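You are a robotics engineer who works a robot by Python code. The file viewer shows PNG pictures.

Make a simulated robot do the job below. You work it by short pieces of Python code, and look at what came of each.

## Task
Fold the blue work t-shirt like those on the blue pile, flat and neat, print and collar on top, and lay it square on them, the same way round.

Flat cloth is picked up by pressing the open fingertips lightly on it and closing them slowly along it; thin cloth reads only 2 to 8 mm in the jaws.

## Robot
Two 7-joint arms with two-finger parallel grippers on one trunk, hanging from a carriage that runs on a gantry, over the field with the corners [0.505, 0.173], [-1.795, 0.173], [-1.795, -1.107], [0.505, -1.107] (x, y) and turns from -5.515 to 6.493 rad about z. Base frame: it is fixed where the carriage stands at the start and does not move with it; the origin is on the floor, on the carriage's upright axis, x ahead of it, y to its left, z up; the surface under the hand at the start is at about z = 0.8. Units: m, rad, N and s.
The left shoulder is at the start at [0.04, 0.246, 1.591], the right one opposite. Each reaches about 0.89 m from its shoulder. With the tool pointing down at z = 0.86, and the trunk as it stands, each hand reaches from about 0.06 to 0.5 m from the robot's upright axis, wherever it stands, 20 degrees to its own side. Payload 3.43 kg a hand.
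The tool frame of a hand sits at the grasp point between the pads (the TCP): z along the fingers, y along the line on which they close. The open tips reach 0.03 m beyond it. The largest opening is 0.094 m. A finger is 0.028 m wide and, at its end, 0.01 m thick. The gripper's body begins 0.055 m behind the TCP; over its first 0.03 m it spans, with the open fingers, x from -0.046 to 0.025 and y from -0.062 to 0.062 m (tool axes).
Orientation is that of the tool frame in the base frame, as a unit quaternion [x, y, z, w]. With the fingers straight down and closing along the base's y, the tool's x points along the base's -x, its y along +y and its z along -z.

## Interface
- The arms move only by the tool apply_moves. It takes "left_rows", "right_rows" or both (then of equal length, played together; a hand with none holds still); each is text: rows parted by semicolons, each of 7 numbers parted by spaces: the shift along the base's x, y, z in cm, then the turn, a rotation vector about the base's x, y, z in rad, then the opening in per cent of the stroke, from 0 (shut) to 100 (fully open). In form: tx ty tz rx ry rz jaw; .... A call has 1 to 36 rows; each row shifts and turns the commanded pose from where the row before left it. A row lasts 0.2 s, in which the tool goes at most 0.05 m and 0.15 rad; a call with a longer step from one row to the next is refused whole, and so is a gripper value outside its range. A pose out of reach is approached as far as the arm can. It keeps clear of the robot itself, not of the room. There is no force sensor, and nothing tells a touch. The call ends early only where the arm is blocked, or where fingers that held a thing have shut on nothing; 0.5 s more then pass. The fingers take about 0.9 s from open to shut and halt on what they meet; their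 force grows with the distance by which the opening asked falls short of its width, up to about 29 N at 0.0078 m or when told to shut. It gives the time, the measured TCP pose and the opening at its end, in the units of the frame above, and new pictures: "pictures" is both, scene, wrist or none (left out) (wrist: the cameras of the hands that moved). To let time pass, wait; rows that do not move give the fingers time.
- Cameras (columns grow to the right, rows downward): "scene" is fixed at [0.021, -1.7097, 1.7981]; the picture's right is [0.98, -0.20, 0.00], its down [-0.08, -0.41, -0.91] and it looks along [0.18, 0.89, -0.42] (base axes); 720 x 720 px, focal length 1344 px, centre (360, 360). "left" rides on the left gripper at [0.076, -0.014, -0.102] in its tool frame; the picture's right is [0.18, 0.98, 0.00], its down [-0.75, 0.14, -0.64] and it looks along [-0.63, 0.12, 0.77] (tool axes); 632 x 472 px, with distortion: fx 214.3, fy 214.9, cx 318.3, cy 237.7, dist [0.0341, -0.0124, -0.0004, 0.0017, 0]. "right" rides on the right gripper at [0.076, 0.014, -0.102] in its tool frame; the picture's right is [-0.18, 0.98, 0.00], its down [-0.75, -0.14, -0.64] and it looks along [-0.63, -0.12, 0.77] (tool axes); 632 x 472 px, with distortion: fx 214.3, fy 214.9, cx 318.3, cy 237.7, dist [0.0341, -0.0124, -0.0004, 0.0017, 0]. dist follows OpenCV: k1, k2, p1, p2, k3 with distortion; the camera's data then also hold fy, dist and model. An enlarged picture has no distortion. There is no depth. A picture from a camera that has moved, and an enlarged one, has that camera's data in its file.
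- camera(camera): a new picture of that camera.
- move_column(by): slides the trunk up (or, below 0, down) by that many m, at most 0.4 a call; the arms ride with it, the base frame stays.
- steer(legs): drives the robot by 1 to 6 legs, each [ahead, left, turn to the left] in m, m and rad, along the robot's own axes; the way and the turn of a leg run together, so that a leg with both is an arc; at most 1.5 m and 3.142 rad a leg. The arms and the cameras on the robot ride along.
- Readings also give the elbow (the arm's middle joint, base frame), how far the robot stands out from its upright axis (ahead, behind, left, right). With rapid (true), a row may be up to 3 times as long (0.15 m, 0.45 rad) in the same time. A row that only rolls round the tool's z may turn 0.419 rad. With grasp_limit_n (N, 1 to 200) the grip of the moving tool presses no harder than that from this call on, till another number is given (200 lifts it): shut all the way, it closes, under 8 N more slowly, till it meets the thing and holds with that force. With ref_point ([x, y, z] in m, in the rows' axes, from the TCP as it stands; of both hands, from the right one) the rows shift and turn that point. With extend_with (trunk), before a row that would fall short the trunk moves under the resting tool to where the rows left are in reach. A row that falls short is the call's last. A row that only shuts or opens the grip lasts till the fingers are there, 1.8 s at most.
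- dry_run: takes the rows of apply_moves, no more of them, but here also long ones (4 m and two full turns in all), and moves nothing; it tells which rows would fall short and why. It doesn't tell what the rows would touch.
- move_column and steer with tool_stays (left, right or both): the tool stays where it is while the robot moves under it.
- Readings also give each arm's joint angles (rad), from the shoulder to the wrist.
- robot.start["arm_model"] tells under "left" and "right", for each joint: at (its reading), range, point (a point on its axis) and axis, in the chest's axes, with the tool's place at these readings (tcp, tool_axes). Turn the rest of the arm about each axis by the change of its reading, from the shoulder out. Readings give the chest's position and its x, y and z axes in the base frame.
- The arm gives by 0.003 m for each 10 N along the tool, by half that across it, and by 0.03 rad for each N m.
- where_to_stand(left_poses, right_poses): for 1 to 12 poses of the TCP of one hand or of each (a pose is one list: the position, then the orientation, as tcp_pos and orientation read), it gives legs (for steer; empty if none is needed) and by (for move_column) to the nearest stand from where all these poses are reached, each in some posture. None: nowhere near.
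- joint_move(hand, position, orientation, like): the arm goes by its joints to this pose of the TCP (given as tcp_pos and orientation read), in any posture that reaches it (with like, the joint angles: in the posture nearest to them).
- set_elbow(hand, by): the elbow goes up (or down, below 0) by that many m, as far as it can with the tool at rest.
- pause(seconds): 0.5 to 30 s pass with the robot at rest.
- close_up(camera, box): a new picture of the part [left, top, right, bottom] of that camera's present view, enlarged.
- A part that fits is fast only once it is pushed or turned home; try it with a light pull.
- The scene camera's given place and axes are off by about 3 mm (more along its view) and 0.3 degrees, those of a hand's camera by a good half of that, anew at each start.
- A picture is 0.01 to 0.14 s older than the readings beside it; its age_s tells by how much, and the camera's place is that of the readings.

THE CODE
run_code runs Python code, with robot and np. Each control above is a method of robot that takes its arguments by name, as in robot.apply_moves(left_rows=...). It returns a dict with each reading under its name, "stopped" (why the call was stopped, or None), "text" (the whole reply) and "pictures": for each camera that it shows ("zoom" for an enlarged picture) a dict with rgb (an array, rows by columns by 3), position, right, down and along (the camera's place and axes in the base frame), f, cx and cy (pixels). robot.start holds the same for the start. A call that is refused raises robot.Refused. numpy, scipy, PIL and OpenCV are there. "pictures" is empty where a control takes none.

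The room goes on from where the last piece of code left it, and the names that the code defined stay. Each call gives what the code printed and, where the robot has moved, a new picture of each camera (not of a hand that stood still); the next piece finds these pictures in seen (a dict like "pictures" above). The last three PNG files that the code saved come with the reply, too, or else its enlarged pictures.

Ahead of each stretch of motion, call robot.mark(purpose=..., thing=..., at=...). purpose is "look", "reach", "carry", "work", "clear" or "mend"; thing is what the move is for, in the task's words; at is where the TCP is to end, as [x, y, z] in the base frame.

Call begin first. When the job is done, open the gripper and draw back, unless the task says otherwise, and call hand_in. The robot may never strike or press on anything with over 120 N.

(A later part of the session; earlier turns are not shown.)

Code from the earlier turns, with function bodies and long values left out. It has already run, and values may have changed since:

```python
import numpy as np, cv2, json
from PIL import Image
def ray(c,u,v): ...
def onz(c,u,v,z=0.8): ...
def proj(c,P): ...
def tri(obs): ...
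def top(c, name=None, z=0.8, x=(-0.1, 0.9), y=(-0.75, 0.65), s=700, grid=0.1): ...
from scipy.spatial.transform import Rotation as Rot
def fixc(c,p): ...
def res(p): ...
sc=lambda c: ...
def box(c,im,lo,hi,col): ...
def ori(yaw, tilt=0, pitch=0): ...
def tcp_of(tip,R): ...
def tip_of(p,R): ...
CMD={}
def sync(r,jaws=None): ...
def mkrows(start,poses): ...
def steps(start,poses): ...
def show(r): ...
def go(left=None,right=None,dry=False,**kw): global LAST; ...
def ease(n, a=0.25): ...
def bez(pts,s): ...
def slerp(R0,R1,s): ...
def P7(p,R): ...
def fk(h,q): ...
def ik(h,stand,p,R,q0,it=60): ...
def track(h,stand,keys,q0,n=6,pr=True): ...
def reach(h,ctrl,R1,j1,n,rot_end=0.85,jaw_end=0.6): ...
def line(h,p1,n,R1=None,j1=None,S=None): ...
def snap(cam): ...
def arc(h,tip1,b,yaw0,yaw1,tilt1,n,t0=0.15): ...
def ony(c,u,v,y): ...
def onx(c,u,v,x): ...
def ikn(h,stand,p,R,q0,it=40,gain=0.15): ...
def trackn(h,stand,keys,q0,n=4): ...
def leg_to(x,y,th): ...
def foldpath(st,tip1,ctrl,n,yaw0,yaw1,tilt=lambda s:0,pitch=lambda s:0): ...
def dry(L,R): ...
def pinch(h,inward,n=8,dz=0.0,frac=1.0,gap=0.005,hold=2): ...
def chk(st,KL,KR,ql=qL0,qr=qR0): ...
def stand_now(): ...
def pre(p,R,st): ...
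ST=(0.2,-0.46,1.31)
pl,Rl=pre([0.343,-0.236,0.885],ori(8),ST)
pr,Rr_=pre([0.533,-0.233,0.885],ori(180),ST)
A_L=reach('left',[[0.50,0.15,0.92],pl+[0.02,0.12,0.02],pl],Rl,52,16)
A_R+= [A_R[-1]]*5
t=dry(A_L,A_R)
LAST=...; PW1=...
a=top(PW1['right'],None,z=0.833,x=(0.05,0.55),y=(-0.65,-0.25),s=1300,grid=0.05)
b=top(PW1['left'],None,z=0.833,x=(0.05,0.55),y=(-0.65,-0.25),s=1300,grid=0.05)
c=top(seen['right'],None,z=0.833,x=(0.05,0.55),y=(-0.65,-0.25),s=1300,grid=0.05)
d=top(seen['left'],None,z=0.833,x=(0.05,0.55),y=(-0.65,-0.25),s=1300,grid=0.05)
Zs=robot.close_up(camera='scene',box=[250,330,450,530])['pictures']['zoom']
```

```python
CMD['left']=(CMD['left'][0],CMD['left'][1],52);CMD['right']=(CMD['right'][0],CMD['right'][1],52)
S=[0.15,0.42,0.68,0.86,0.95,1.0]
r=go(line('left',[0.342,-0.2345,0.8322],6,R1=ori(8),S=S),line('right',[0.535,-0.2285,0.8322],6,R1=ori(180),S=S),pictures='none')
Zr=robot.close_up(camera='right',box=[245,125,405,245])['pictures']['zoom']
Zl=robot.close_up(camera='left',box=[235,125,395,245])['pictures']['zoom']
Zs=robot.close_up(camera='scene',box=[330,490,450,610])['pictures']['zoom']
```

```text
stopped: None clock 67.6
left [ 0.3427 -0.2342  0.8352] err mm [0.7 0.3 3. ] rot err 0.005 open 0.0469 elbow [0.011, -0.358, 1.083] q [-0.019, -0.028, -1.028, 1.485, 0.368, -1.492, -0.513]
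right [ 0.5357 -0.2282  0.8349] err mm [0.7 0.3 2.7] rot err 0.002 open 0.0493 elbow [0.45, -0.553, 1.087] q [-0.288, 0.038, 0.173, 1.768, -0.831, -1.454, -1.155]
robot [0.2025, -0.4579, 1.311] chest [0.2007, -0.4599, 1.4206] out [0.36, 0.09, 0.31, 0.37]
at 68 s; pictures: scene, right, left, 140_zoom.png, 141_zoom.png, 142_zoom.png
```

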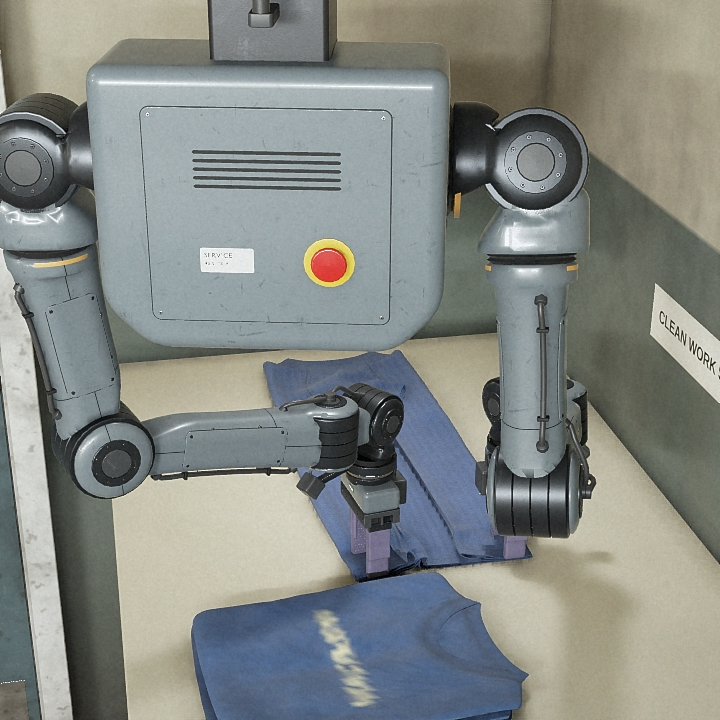

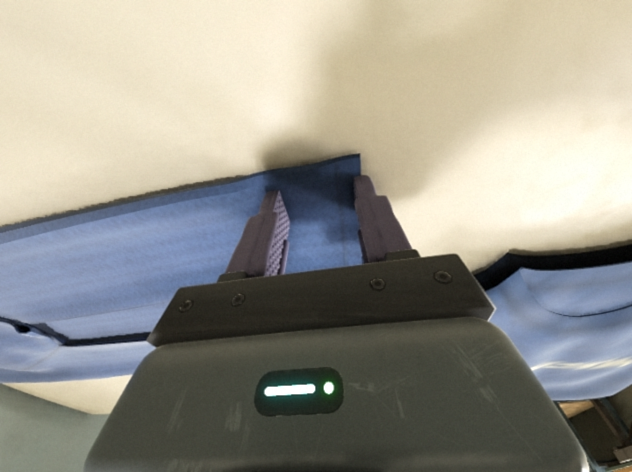

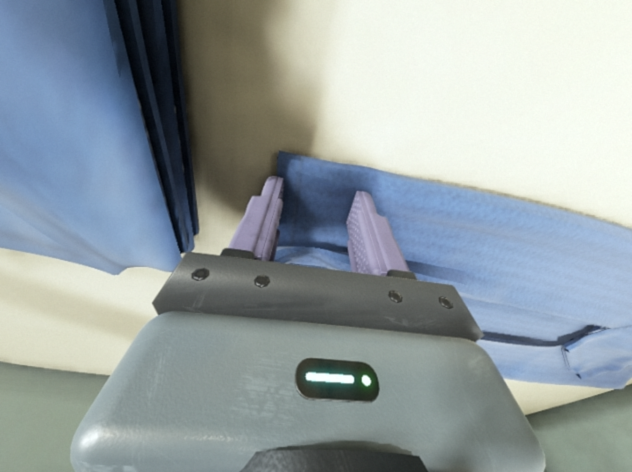

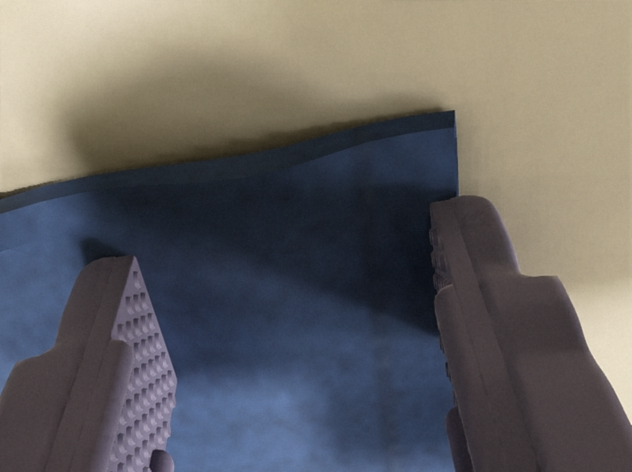

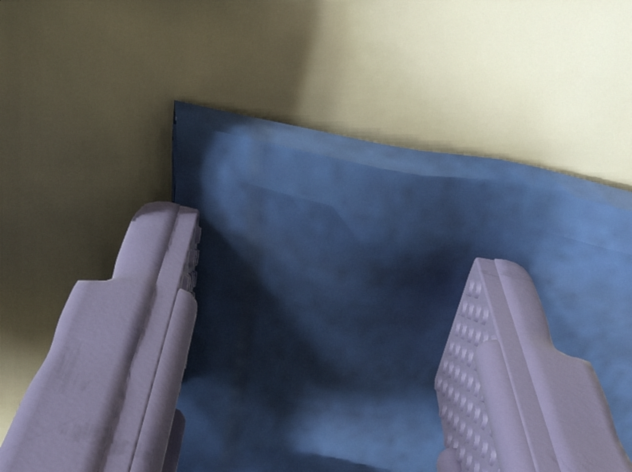

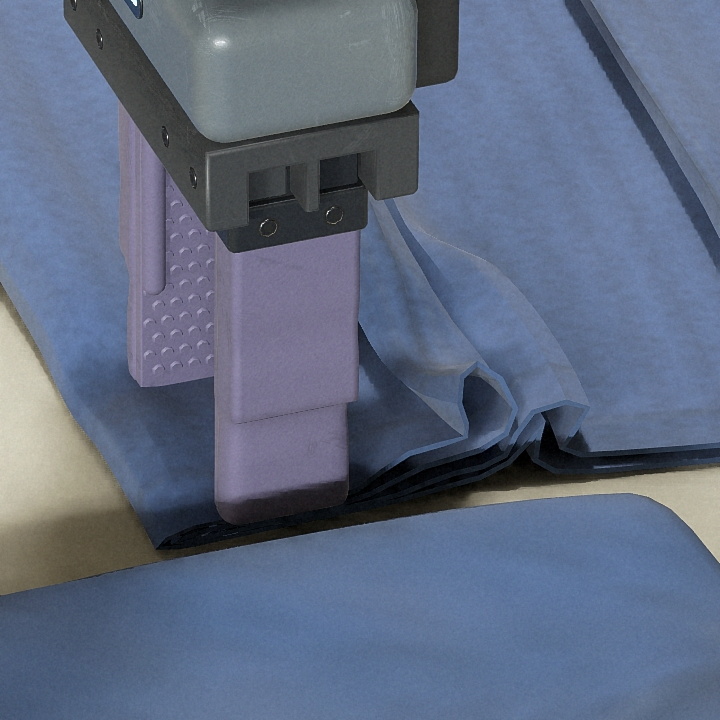

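```python
CMD['left']=(CMD['left'][0],CMD['left'][1],50)
r=go(pinch('left',[-np.sin(np.radians(8)),np.cos(np.radians(8)),0],n=9,gap=0.009),pinch('right',[0,1,0],n=9,gap=0.009),pictures='none')
Zr=robot.close_up(camera='right',box=[245,125,405,245])['pictures']['zoom']
Zl=robot.close_up(camera='left',box=[235,125,395,245])['pictures']['zoom']
Zs=robot.close_up(camera='scene',box=[335,440,545,620])['pictures']['zoom']
```

```text
stopped: None clock 75.5
left [ 0.3413 -0.2165  0.8352] err mm [ 1.9 -0.8  3. ] rot err 0.004 open 0.0077 elbow [0.014, -0.353, 1.083] q [-0.005, -0.037, -0.986, 1.471, 0.344, -1.496, -0.534]
right [ 0.536  -0.2088  0.8349] err mm [ 1.  -0.2  2.7] rot err 0.008 open 0.0088 elbow [0.458, -0.538, 1.085] q [-0.237, 0.054, 0.14, 1.728, -0.81, -1.459, -1.143]
robot [0.2025, -0.4579, 1.311] chest [0.201, -0.46, 1.4205] out [0.38, 0.09, 0.31, 0.36]
at 76 s; pictures: scene, right, left, 145_zoom.png, 146_zoom.png, 147_zoom.png
```

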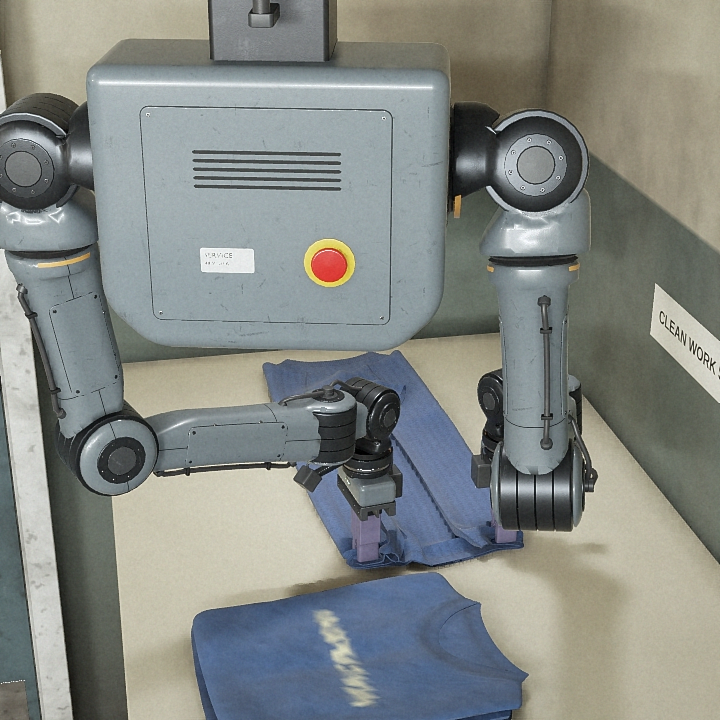

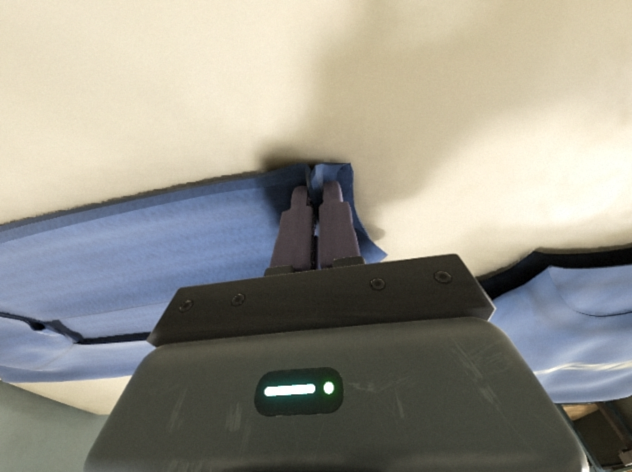

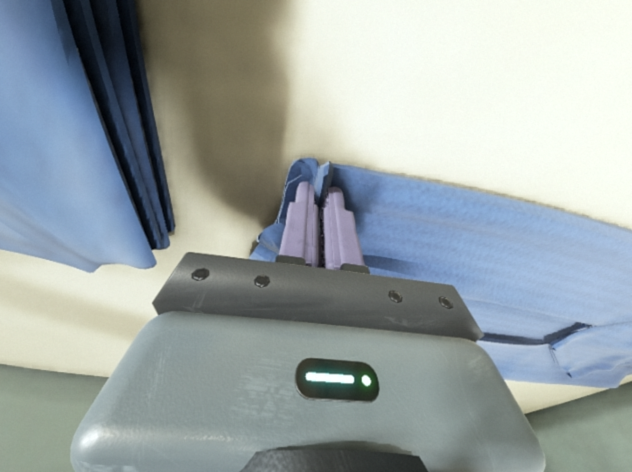

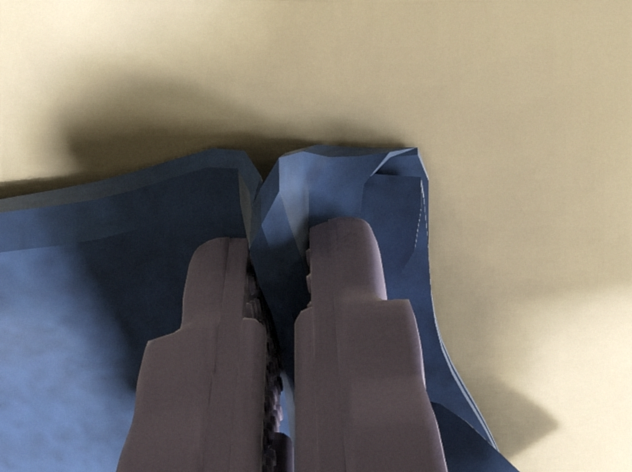

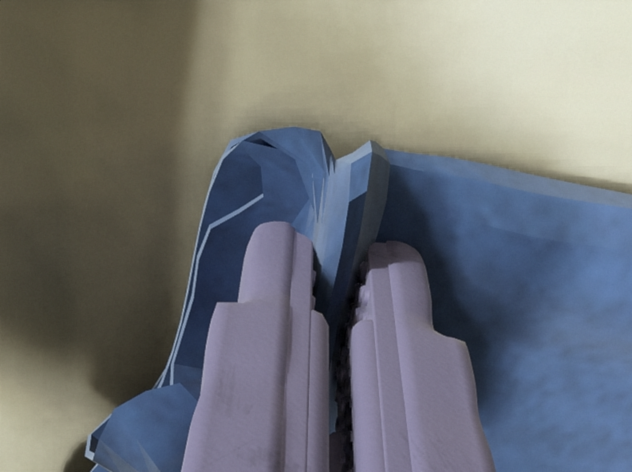

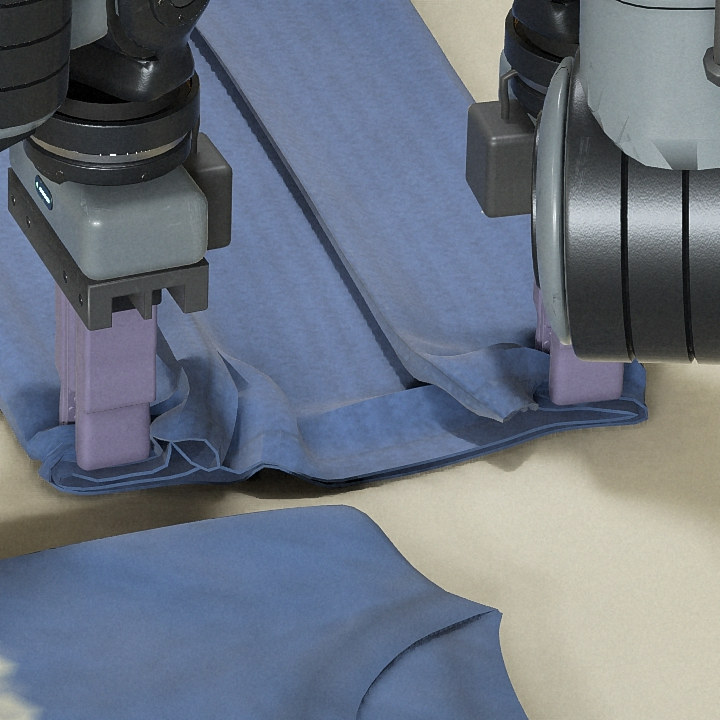

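```python
def lift(h,x1,y1,z1,yaw0,yaw1,tl,n):
    p0,R0,j0=CMD[h];T0=tip_of(p0,R0);out=[]
    for s in ease(n):
        T=bez([T0,[0,T0[1]+0.02,T0[2]+0.06],[0,y1-0.06,z1-0.05],[0,y1,z1]],s); k=min(1,s/0.55); T[0]=T0[0]+(x1-T0[0])*k
        R=ori(yaw0+(yaw1-yaw0)*k,tl*s); out.append((tcp_of(T,R),R,j0))
    return out
U_L=lift('left',0.309,-0.087,0.98,8,0,-10,11); U_R=lift('right',0.532,-0.083,0.98,180,180,10,11)
t=dry(U_L,U_R);print(t,steps(CMD['left'],U_L))
if 'every row' in t:
    robot.mark(purpose='work',thing='fold the hem of the blue t-shirt up to its shoulders',at=[0.302,0.35,0.865])
    r=go(U_L,U_R,pictures='none')
    Zr=robot.close_up(camera='right',box=[200,90,440,270])['pictures']['zoom']
    Zl=robot.close_up(camera='left',box=[200,90,440,270])['pictures']['zoom']
    Zs=robot.close_up(camera='scene',box=[280,330,540,590])['pictures']['zoom']
```

```text
every row is in reach (np.float64(0.0266), 0.036)
stopped: None clock 79.0
left [ 0.3088 -0.0928  1.0096] err mm [-0.2 -0.6  0.1] rot err 0.004 open 0.0075 elbow [-0.01, -0.258, 1.096] q [0.248, 0.101, -0.937, 1.866, 0.33, -1.881, -0.696]
right [ 0.5317 -0.0885  1.0101] err mm [-0.3 -0.3  0.6] rot err 0.006 open 0.0086 elbow [0.429, -0.448, 1.083] q [-0.003, -0.089, 0.049, 1.986, -0.159, -1.819, -1.735]
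robot [0.2025, -0.4579, 1.311] chest [0.2007, -0.46, 1.4205] out [0.49, 0.09, 0.33, 0.33]
at 79 s; pictures: scene, right, left, 151_zoom.png, 152_zoom.png, 153_zoom.png
```

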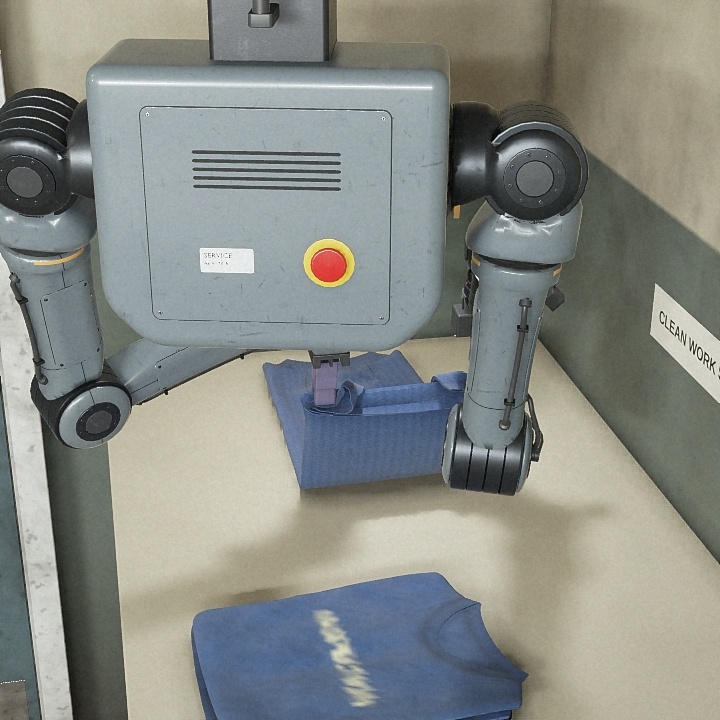

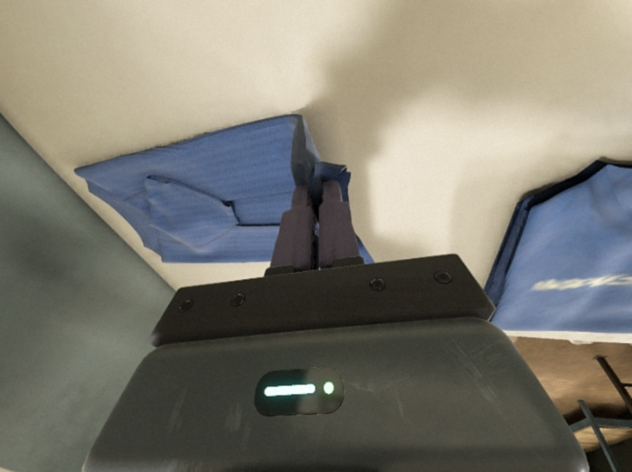

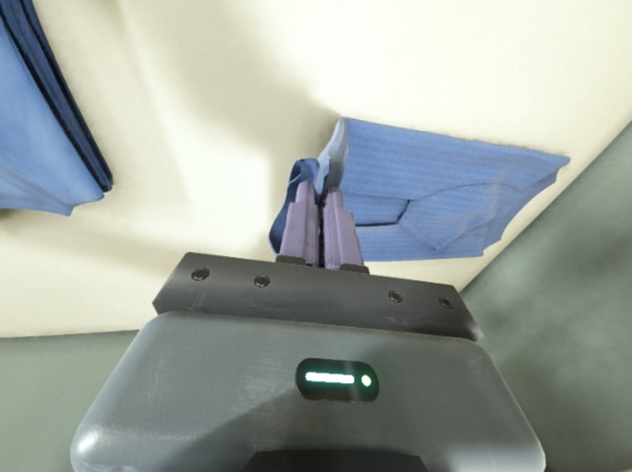

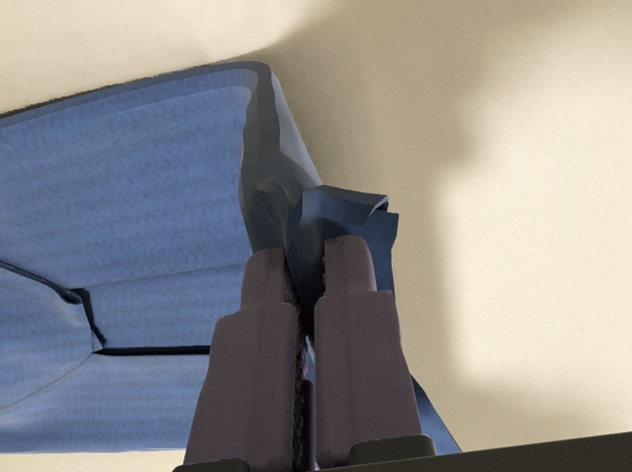

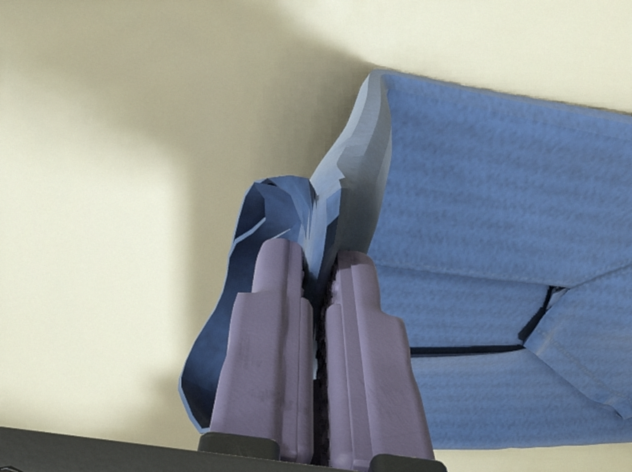

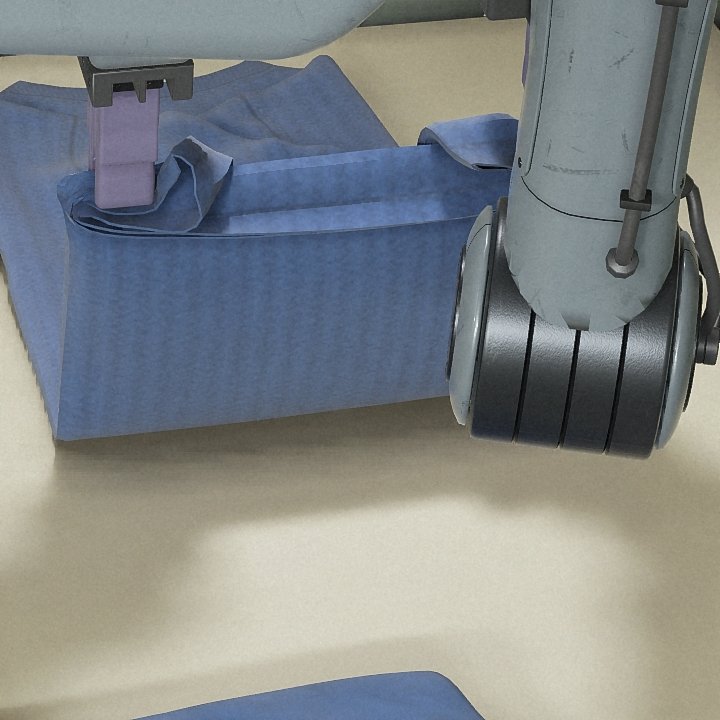

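```python
a=top(seen['left'],None,z=0.808,x=(0.22,0.62),y=(-0.15,0.5),s=1500,grid=0.05)
b=top(seen['right'],None,z=0.808,x=(0.22,0.62),y=(-0.15,0.5),s=1500,grid=0.05)
Image.fromarray(np.hstack([a,b])).save('t1.png')
ZlS=robot.close_up(camera='left',box=[460,130,590,270])['pictures']['zoom'];Image.fromarray(ZlS['rgb']).save('a.png')
ZsS=robot.close_up(camera='scene',box=[255,300,415,460])['pictures']['zoom'];Image.fromarray(ZsS['rgb']).save('b.png')
```

```text
at 80 s; pictures: t1.png, a.png, b.png
```

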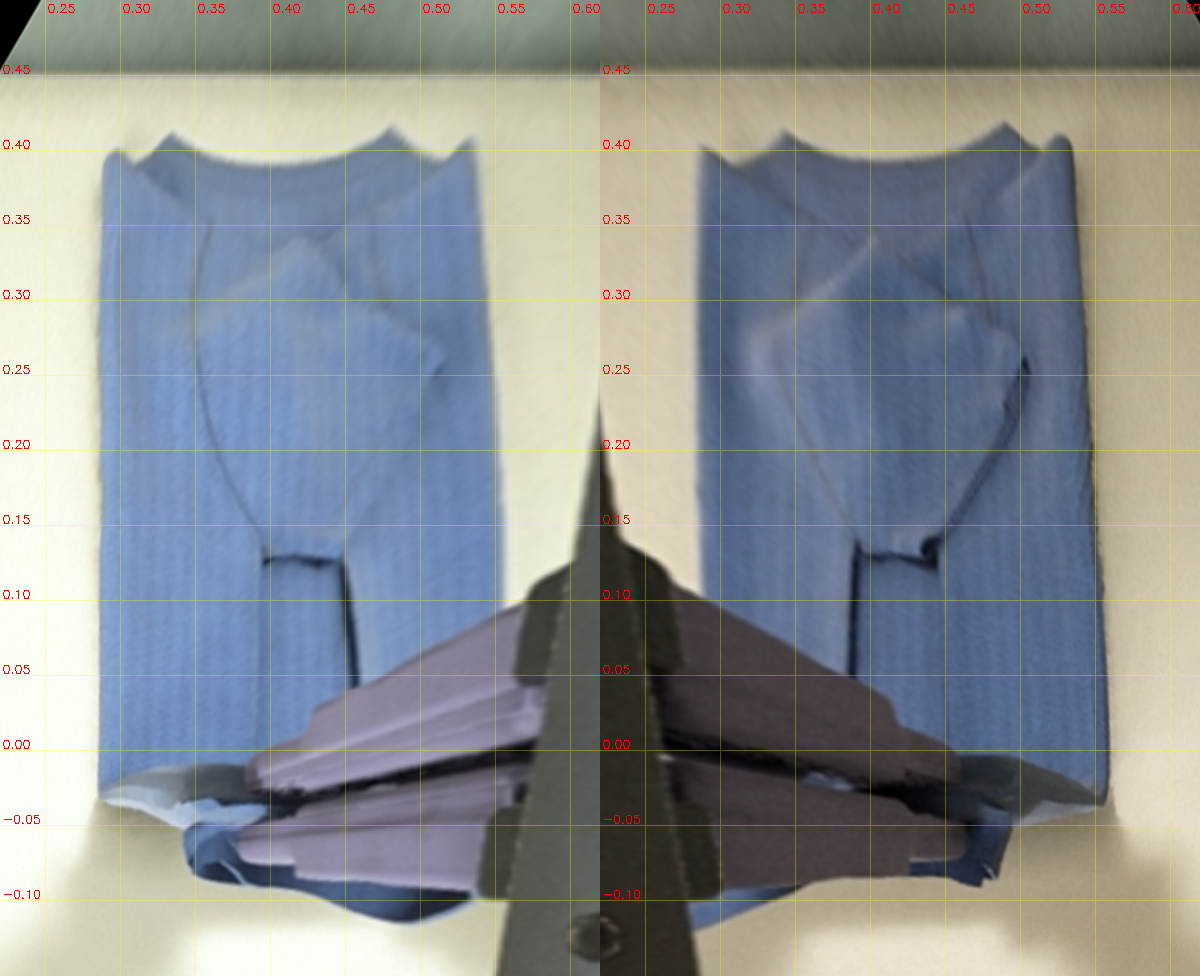

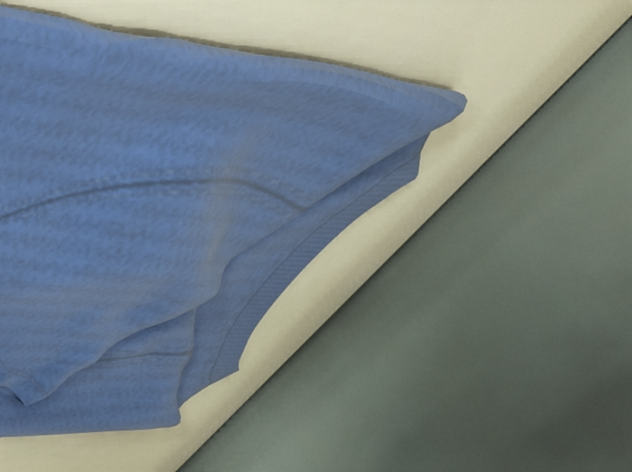

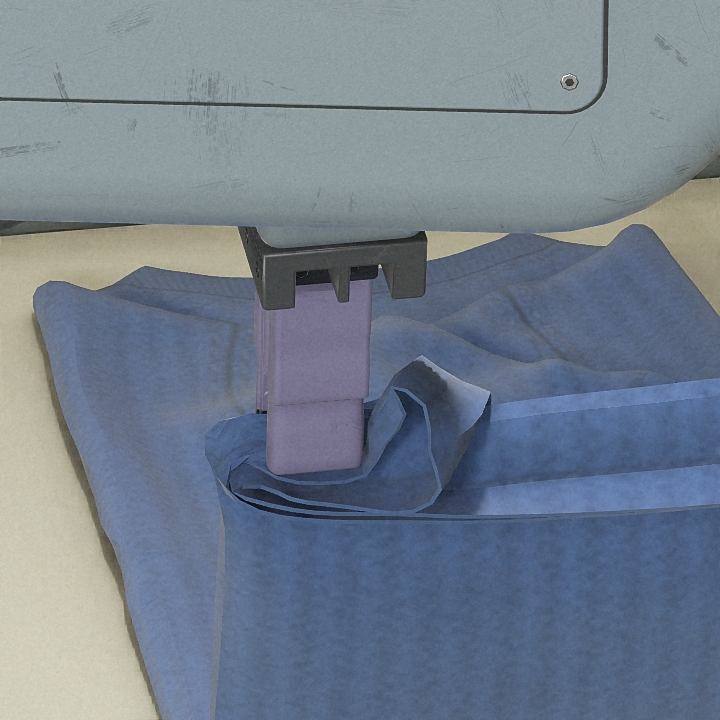

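```python
print('colN',tri([(ZlS,416,178),(sc(ZsS),145,267)]),onz(sc(ZsS),145,267,0.803))
print('colF',tri([(ZlS,239,371),(sc(ZsS),521,233)]),onz(sc(ZsS),521,233,0.803))
print('shN',tri([(ZlS,466,100),(sc(ZsS),46,283)]))
print('shF',tri([(ZlS,179,420),(sc(ZsS),636,224)]))
print('shN base',onz(ZlS,429,133,0.803),onz(sc(ZsS),97,290,0.803),'shF base',onz(sc(ZsS),603,247,0.803))
print('shoulder pt N',tri([(ZlS,304,210),(sc(ZsS),241,323)]))
print('sleeve bump',tri([(ZlS,225,270),(sc(ZsS),405,316)]))
```

```text
colN (array([0.32800993, 0.37709824, 0.82855577]), [0.0003057959741743523, 0.0003057959741744556]) [0.33644632 0.43241945 0.803     ]
colF (array([0.48700578, 0.43073102, 0.80313133]), [0.0012352320645736478, 0.0012352320645735808]) [0.4879791  0.43378488 0.803     ]
shN (array([0.28298995, 0.32357406, 0.85052877]), [6.821319578680389e-05, 6.821319578680595e-05])
shF (array([0.52622199, 0.39962828, 0.8154509 ]), [0.002832458253161011, 0.002832458253161361])
shN base [0.31138164 0.40185612 0.803     ] [0.31477161 0.41504129 0.803     ] shF base [0.51691716 0.41401892 0.803     ]
shoulder pt N (array([0.35769035, 0.339125  , 0.81863803]), [0.0014656042541972441, 0.0014656042541972808])
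sleeve bump (array([0.42109302, 0.36623851, 0.7955862 ]), [0.009870638666497048, 0.009870638666496883])
at 80 s; pictures: none, as the robot has not moved
```

```python
x,y,h=stand_now(); lg=leg_to(x-0.008,y+0.34,h); print(lg)
r=robot.steer(legs=[lg]); LAST=r; sync(r); show(r)
Zr=robot.close_up(camera='right',box=[120,60,520,300])['pictures']['zoom']
Zl=robot.close_up(camera='left',box=[120,60,520,300])['pictures']['zoom']
Zs=robot.close_up(camera='scene',box=[250,290,470,510])['pictures']['zoom']
```

```text
[0.32657439648160375, 0.09493768252214885, 0.0]
stopped: None clock 82.0
left [0.2994 0.2465 1.009 ] err mm [0. 0. 0.] rot err 0.0 open 0.0075 elbow [-0.019, 0.081, 1.096] q [0.248, 0.101, -0.937, 1.866, 0.328, -1.88, -0.695]
right [0.5224 0.2515 1.0095] err mm [0. 0. 0.] rot err 0.0 open 0.0086 elbow [0.421, -0.108, 1.083] q [-0.005, -0.089, 0.049, 1.986, -0.159, -1.819, -1.735]
robot [0.1923, -0.1214, 1.317] chest [0.1924, -0.1206, 1.4205] out [0.49, 0.09, 0.33, 0.33]
at 82 s; pictures: scene, right, left, 158_zoom.png, 159_zoom.png, 160_zoom.png
```

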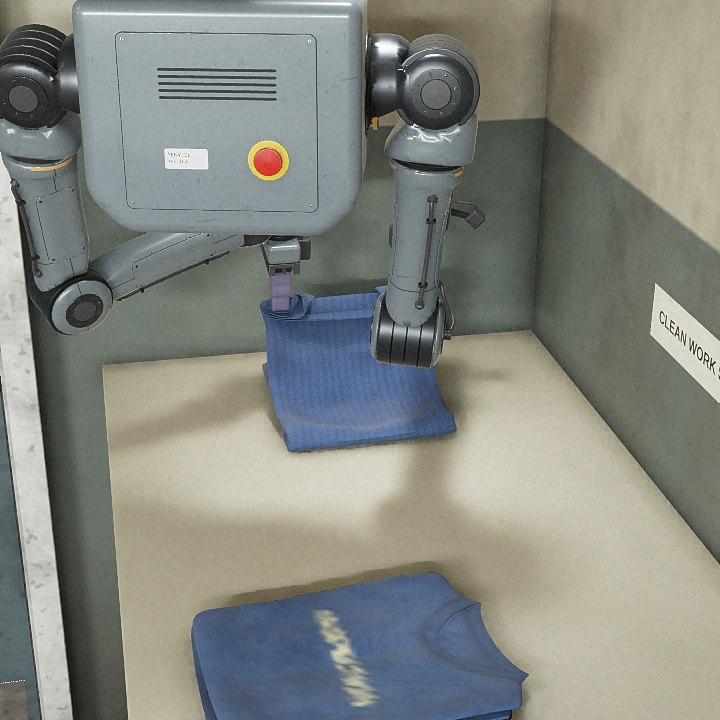

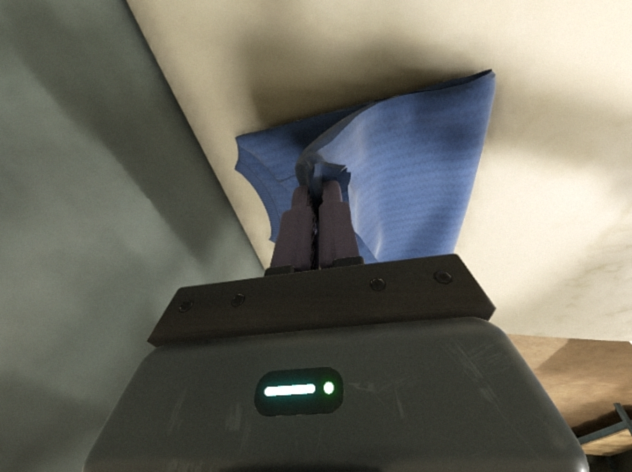

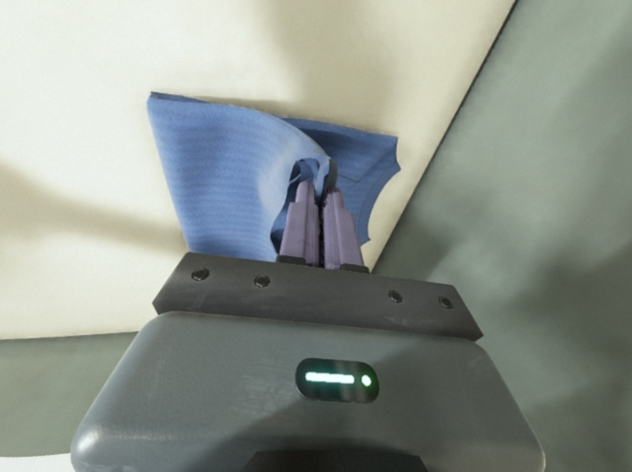

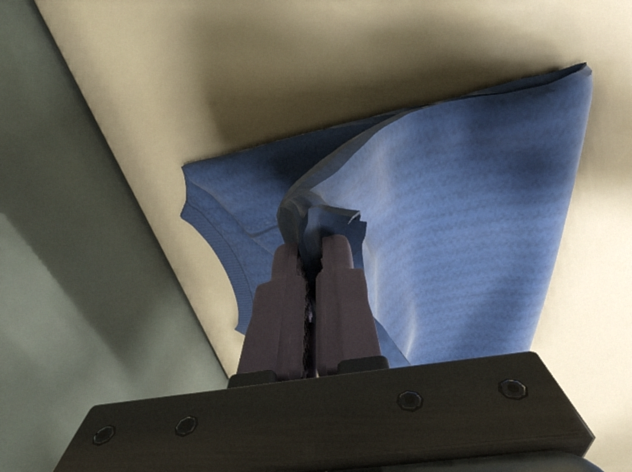

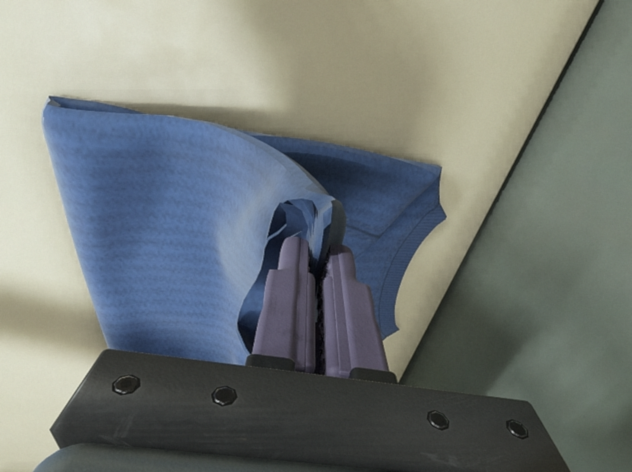

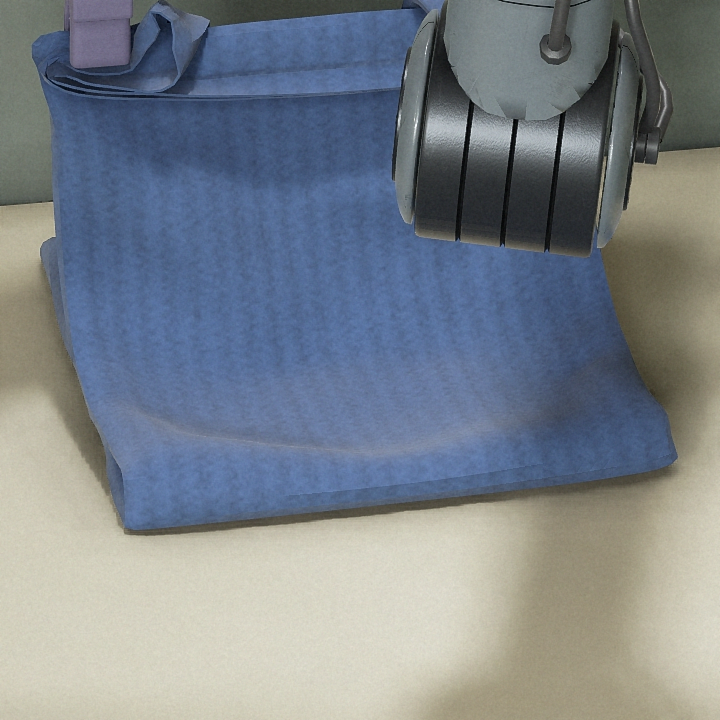

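```python
print('fold N',tri([(Zl,50,98),(sc(Zs),126,527)]),onz(sc(Zs),126,529,0.803),onz(Zl,50,98,0.805))
print('fold F',tri([(Zr,585,64),(sc(Zs),677,460)]),onz(sc(Zs),668,468,0.803),onz(Zr,585,64,0.805))
print('colN',onz(Zl,446,217,0.803),'colF',onz(Zl,398,329,0.803),onz(Zr,180,216,0.803),onz(Zr,234,329,0.803))
print('colN',tri([(Zl,446,217),(Zr,234,329)]),'colF',tri([(Zl,398,329),(Zr,180,216)]))
print('shN',onz(Zl,442,167,0.81),'shF',onz(Zr,182,166,0.81))
a=top(seen['left'],None,z=0.804,x=(0.22,0.62),y=(0,0.5),s=1600,grid=0.05)
b=top(seen['right'],None,z=0.804,x=(0.22,0.62),y=(0,0.5),s=1600,grid=0.05)
Image.fromarray(np.hstack([a,b])).save('t1.png')
```

```text
fold N (array([0.28649842, 0.09591511, 0.80436406]), [0.0013131453013452664, 0.0013131453013453054]) [0.28519605 0.09596391 0.803     ] [0.28770445 0.09602248 0.805     ]
fold F (array([0.55441097, 0.10245111, 0.80734379]), [0.0008595234833000523, 0.0008595234832997887]) [0.55108627 0.10299538 0.803     ] [0.55324723 0.10177502 0.805     ]
colN [0.33446133 0.42713604 0.803     ] colF [0.4852387 0.4304841 0.803    ] [0.48772405 0.43298487 0.803     ] [0.33688642 0.42818358 0.803     ]
colN (array([0.33531076, 0.42909613, 0.80090992]), [0.0004189203248152838, 0.00041892032481523914]) colF (array([0.48729037, 0.43300419, 0.80118963]), [0.0010169180016253593, 0.0010169180016253246])
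shN [0.28835326 0.3968168  0.81      ] shF [0.53371513 0.40482119 0.81      ]
at 82 s; pictures: t1.png
```

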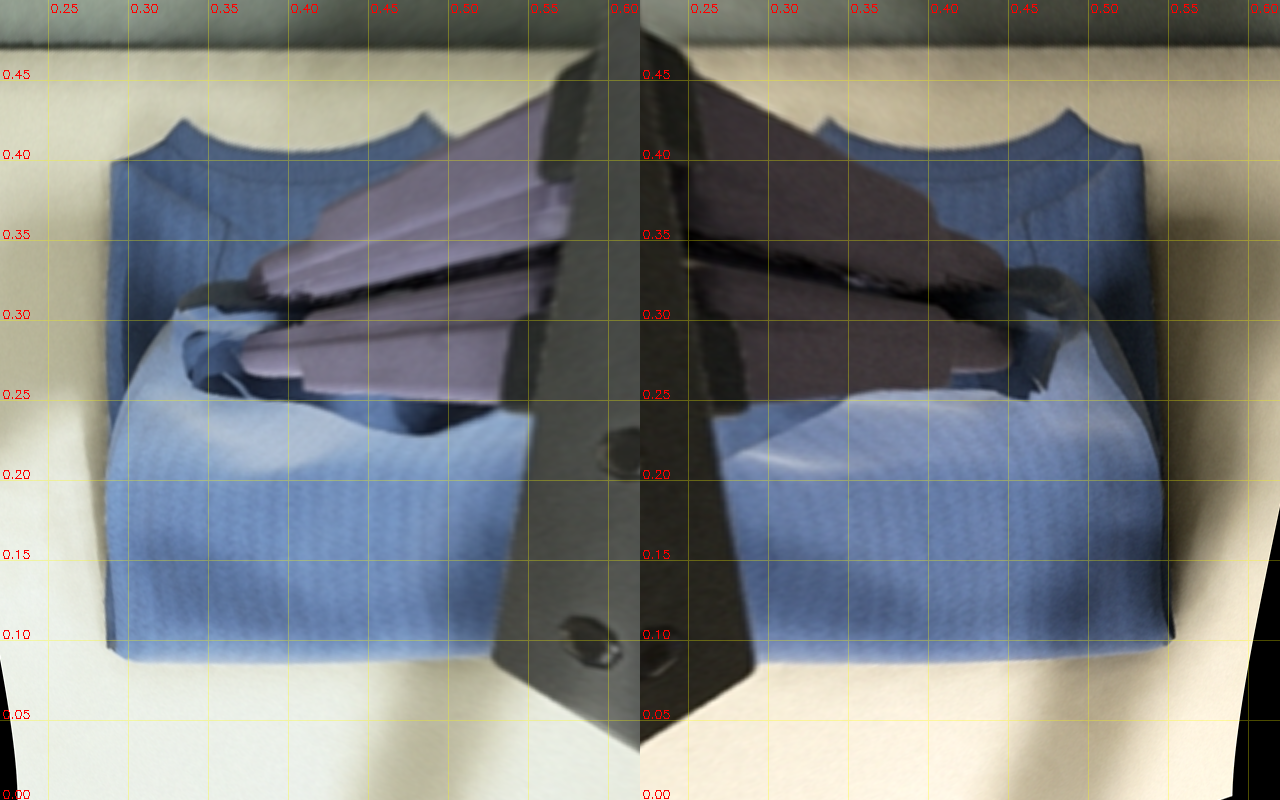

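```python
robot.mark(purpose='mend',thing='half fold of the blue t-shirt, rolled too far',at=[0.302,-0.215,0.985])
x,y,h=stand_now(); lg=leg_to(x+0.003,y-0.37,h)
r=robot.steer(legs=[lg]); LAST=r; sync(r); show(r)
def tipline(h,T1,R1,n,j=None):
    p0,R0,j0=CMD[h];T0=tip_of(p0,R0);out=[]
    for i,s in enumerate(ease(n)):
        R=slerp(R0,R1,s); out.append((tcp_of(T0+(np.asarray(T1)-T0)*s,R),R,j0 if j is None else j0+(j-j0)*(i+1)/n))
    return out
D_L=tipline('left',[0.304,-0.208,0.955],ori(0,-10),6); D_R=tipline('right',[0.527,-0.204,0.955],ori(180,10),6)
t=dry(D_L,D_R);print(t)
if 'every row' in t:
    r=go(D_L,D_R,pictures='none')
a=top(snap('left'),None,z=0.803,x=(0.22,0.62),y=(-0.2,0.5),s=1400,grid=0.05)
b=top(snap('right'),None,z=0.803,x=(0.22,0.62),y=(-0.2,0.5),s=1400,grid=0.05)
Image.fromarray(np.hstack([a,b])).save('t1.png')
```

```text
stopped: None clock 85.2
left [ 0.3013 -0.1233  1.009 ] err mm [0. 0. 0.] rot err 0.0 open 0.0075 elbow [-0.017, -0.289, 1.096] q [0.248, 0.101, -0.937, 1.866, 0.328, -1.88, -0.696]
right [ 0.5242 -0.1182  1.0097] err mm [0. 0. 0.] rot err 0.0 open 0.0086 elbow [0.423, -0.478, 1.083] q [-0.003, -0.089, 0.049, 1.986, -0.159, -1.819, -1.735]
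robot [0.1935, -0.49, 1.318] chest [0.1943, -0.4905, 1.4204] out [0.49, 0.09, 0.33, 0.33]
left hand would fall short: row 3, 4, 5, 6 (row 3: the arm would meet the robot's body; short by 0.02 m and 0.0 rad; the last pose is in reach with the trunk moved by 0.05 m; with extend_with the robot looks for a place from which the rows are in reach)
at 85 s; pictures: scene, right, left, t1.png
```

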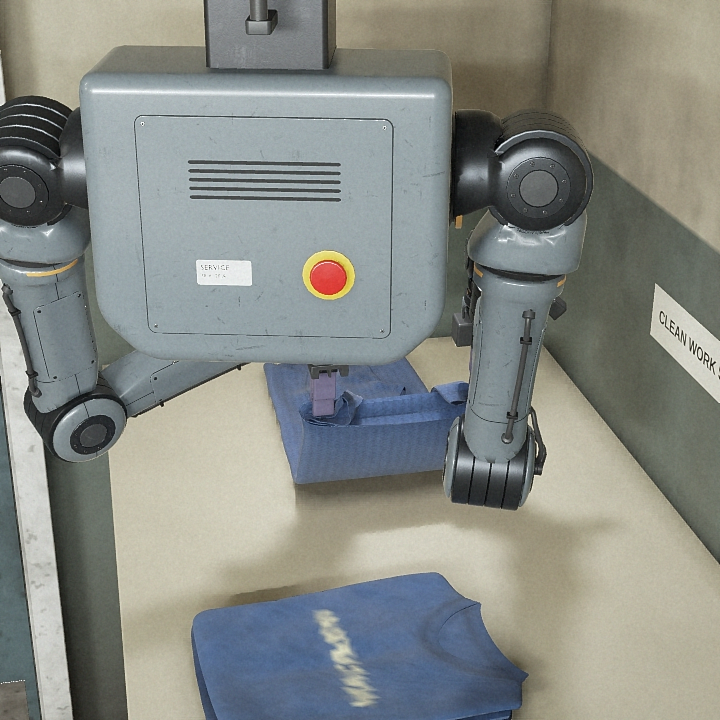

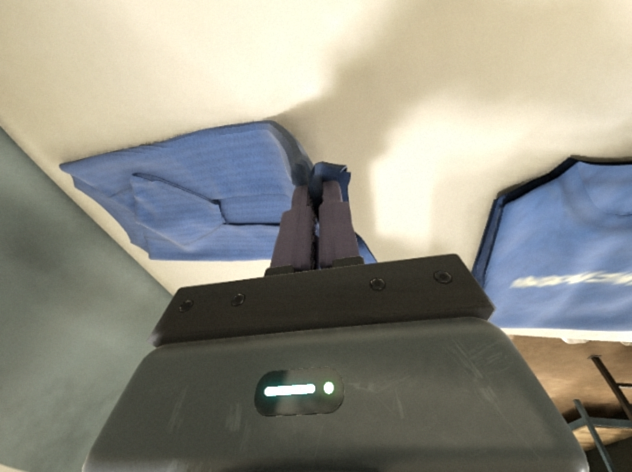

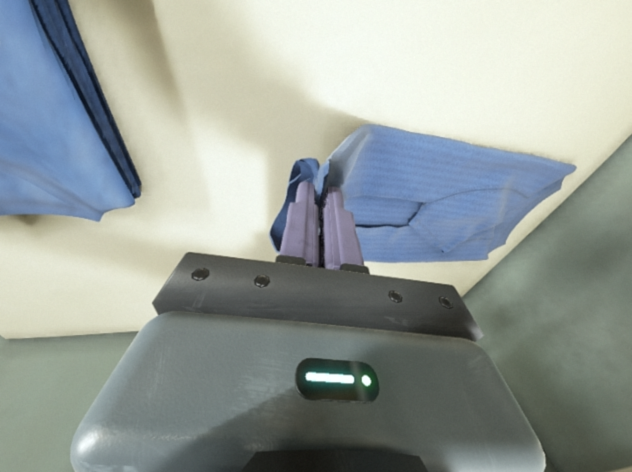

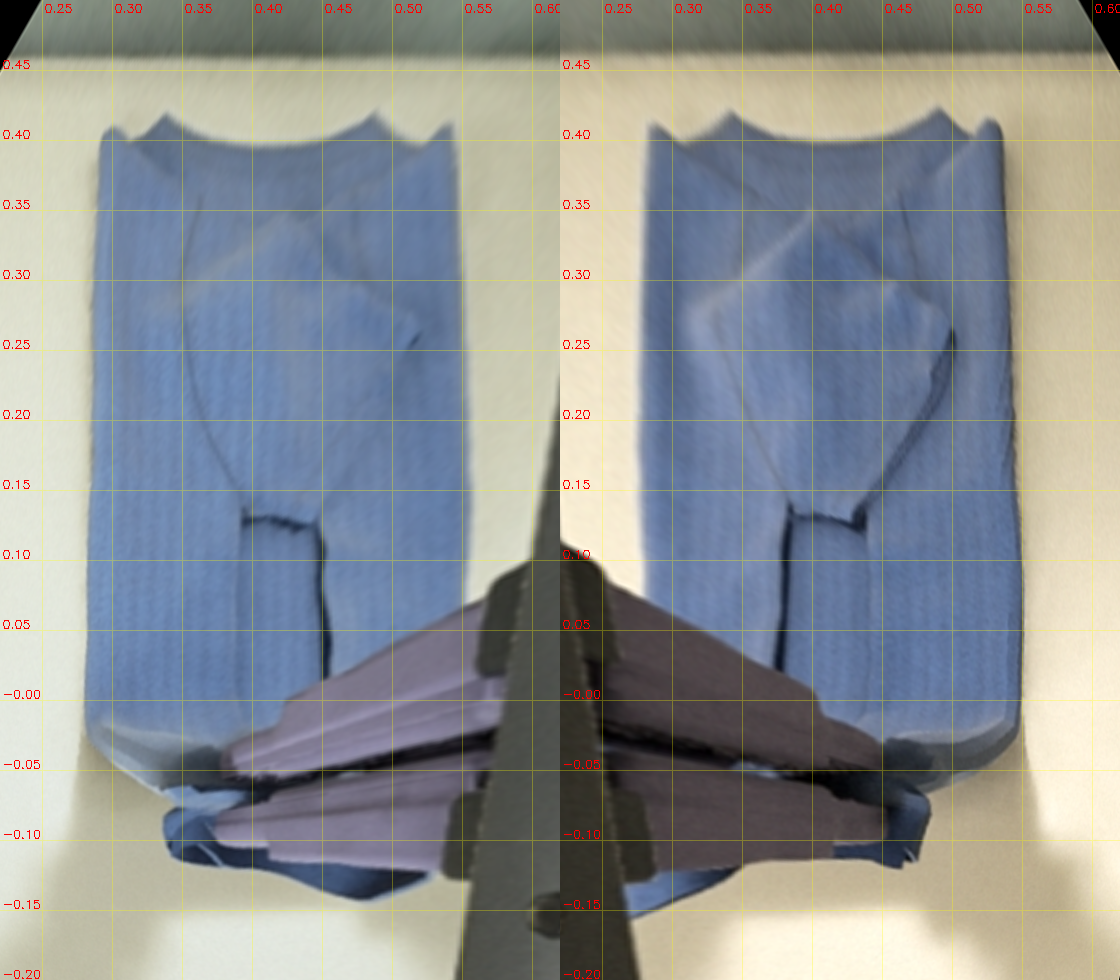

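```python
print({h:(CMD[h][0].round(4),CMD[h][2]) for h in CMD}, stand_now())
def tipbez(h,ctrl,R1,n):
    p0,R0,j0=CMD[h];T0=tip_of(p0,R0);out=[]
    for i,s in enumerate(ease(n)):
        R=slerp(R0,R1,s); out.append((tcp_of(bez([T0]+list(ctrl),s),R),R,j0))
    return out
for zt,yt in[(0.945,-0.235),(0.935,-0.235),(0.925,-0.24)]:
    D_L=tipbez('left',[[0.302,-0.16,zt],[0.303,yt,zt]],ori(0,0),7); D_R=tipbez('right',[[0.525,-0.155,zt],[0.526,yt+0.004,zt]],ori(180,0),7)
    print(zt,dry(D_L,D_R)[:170],steps(CMD['left'],D_L))
```

```text
{'left': (array([ 0.3013, -0.1233,  1.009 ]), 0), 'right': (array([ 0.5242, -0.1182,  1.0097]), 0)} (0.1943, -0.4905, np.float64(1.3148061751105202))
0.945 left hand would fall short: row 6, 7 (row 6: the arm would meet the robot's body; short by 0.022 m and 0.035 rad; another posture of the arm reaches the last pose; with e (np.float64(0.0228), 0.031)
0.935 left hand would fall short: row 7 (row 7: the arm would meet the robot's body; short by 0.009 m and 0.017 rad; another posture of the arm reaches the last pose; with exte (np.float64(0.023), 0.031)
0.925 every row is in reach (np.float64(0.0245), 0.031)
at 85 s; pictures: scene
```

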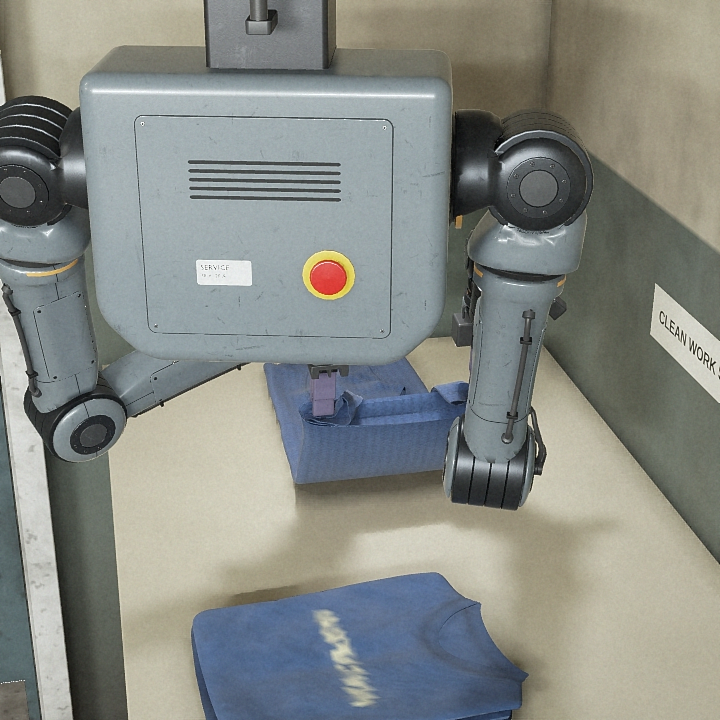

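```python
r=go(D_L,D_R,pictures='none')
a=top(snap('left'),None,z=0.801,x=(0.22,0.62),y=(-0.25,0.5),s=1300,grid=0.05)
b=top(snap('right'),None,z=0.801,x=(0.22,0.62),y=(-0.25,0.5),s=1300,grid=0.05)
Image.fromarray(np.hstack([a,b])).save('t1.png')
ZsS=robot.close_up(camera='scene',box=[255,330,435,510])['pictures']['zoom'];Image.fromarray(ZsS['rgb']).save('b.png')
ZrS=robot.close_up(camera='right',box=[20,140,180,280])['pictures']['zoom'];Image.fromarray(ZrS['rgb']).save('a.png')
```

```text
stopped: None clock 87.7
left [ 0.303 -0.24   0.955] err mm [ 0.  0. -0.] rot err 0.007 open 0.0075 elbow [-0.031, -0.341, 1.084] q [0.101, 0.112, -1.112, 1.874, 0.515, -1.855, -0.707]
right [ 0.526  -0.2355  0.9555] err mm [0.  0.5 0.5] rot err 0.006 open 0.0086 elbow [0.403, -0.57, 1.087] q [-0.281, -0.08, 0.112, 2.107, -0.19, -1.824, -1.775]
robot [0.1935, -0.4904, 1.318] chest [0.1942, -0.4905, 1.4208] out [0.38, 0.09, 0.33, 0.36]
at 88 s; pictures: scene, right, left, t1.png, b.png, a.png
```

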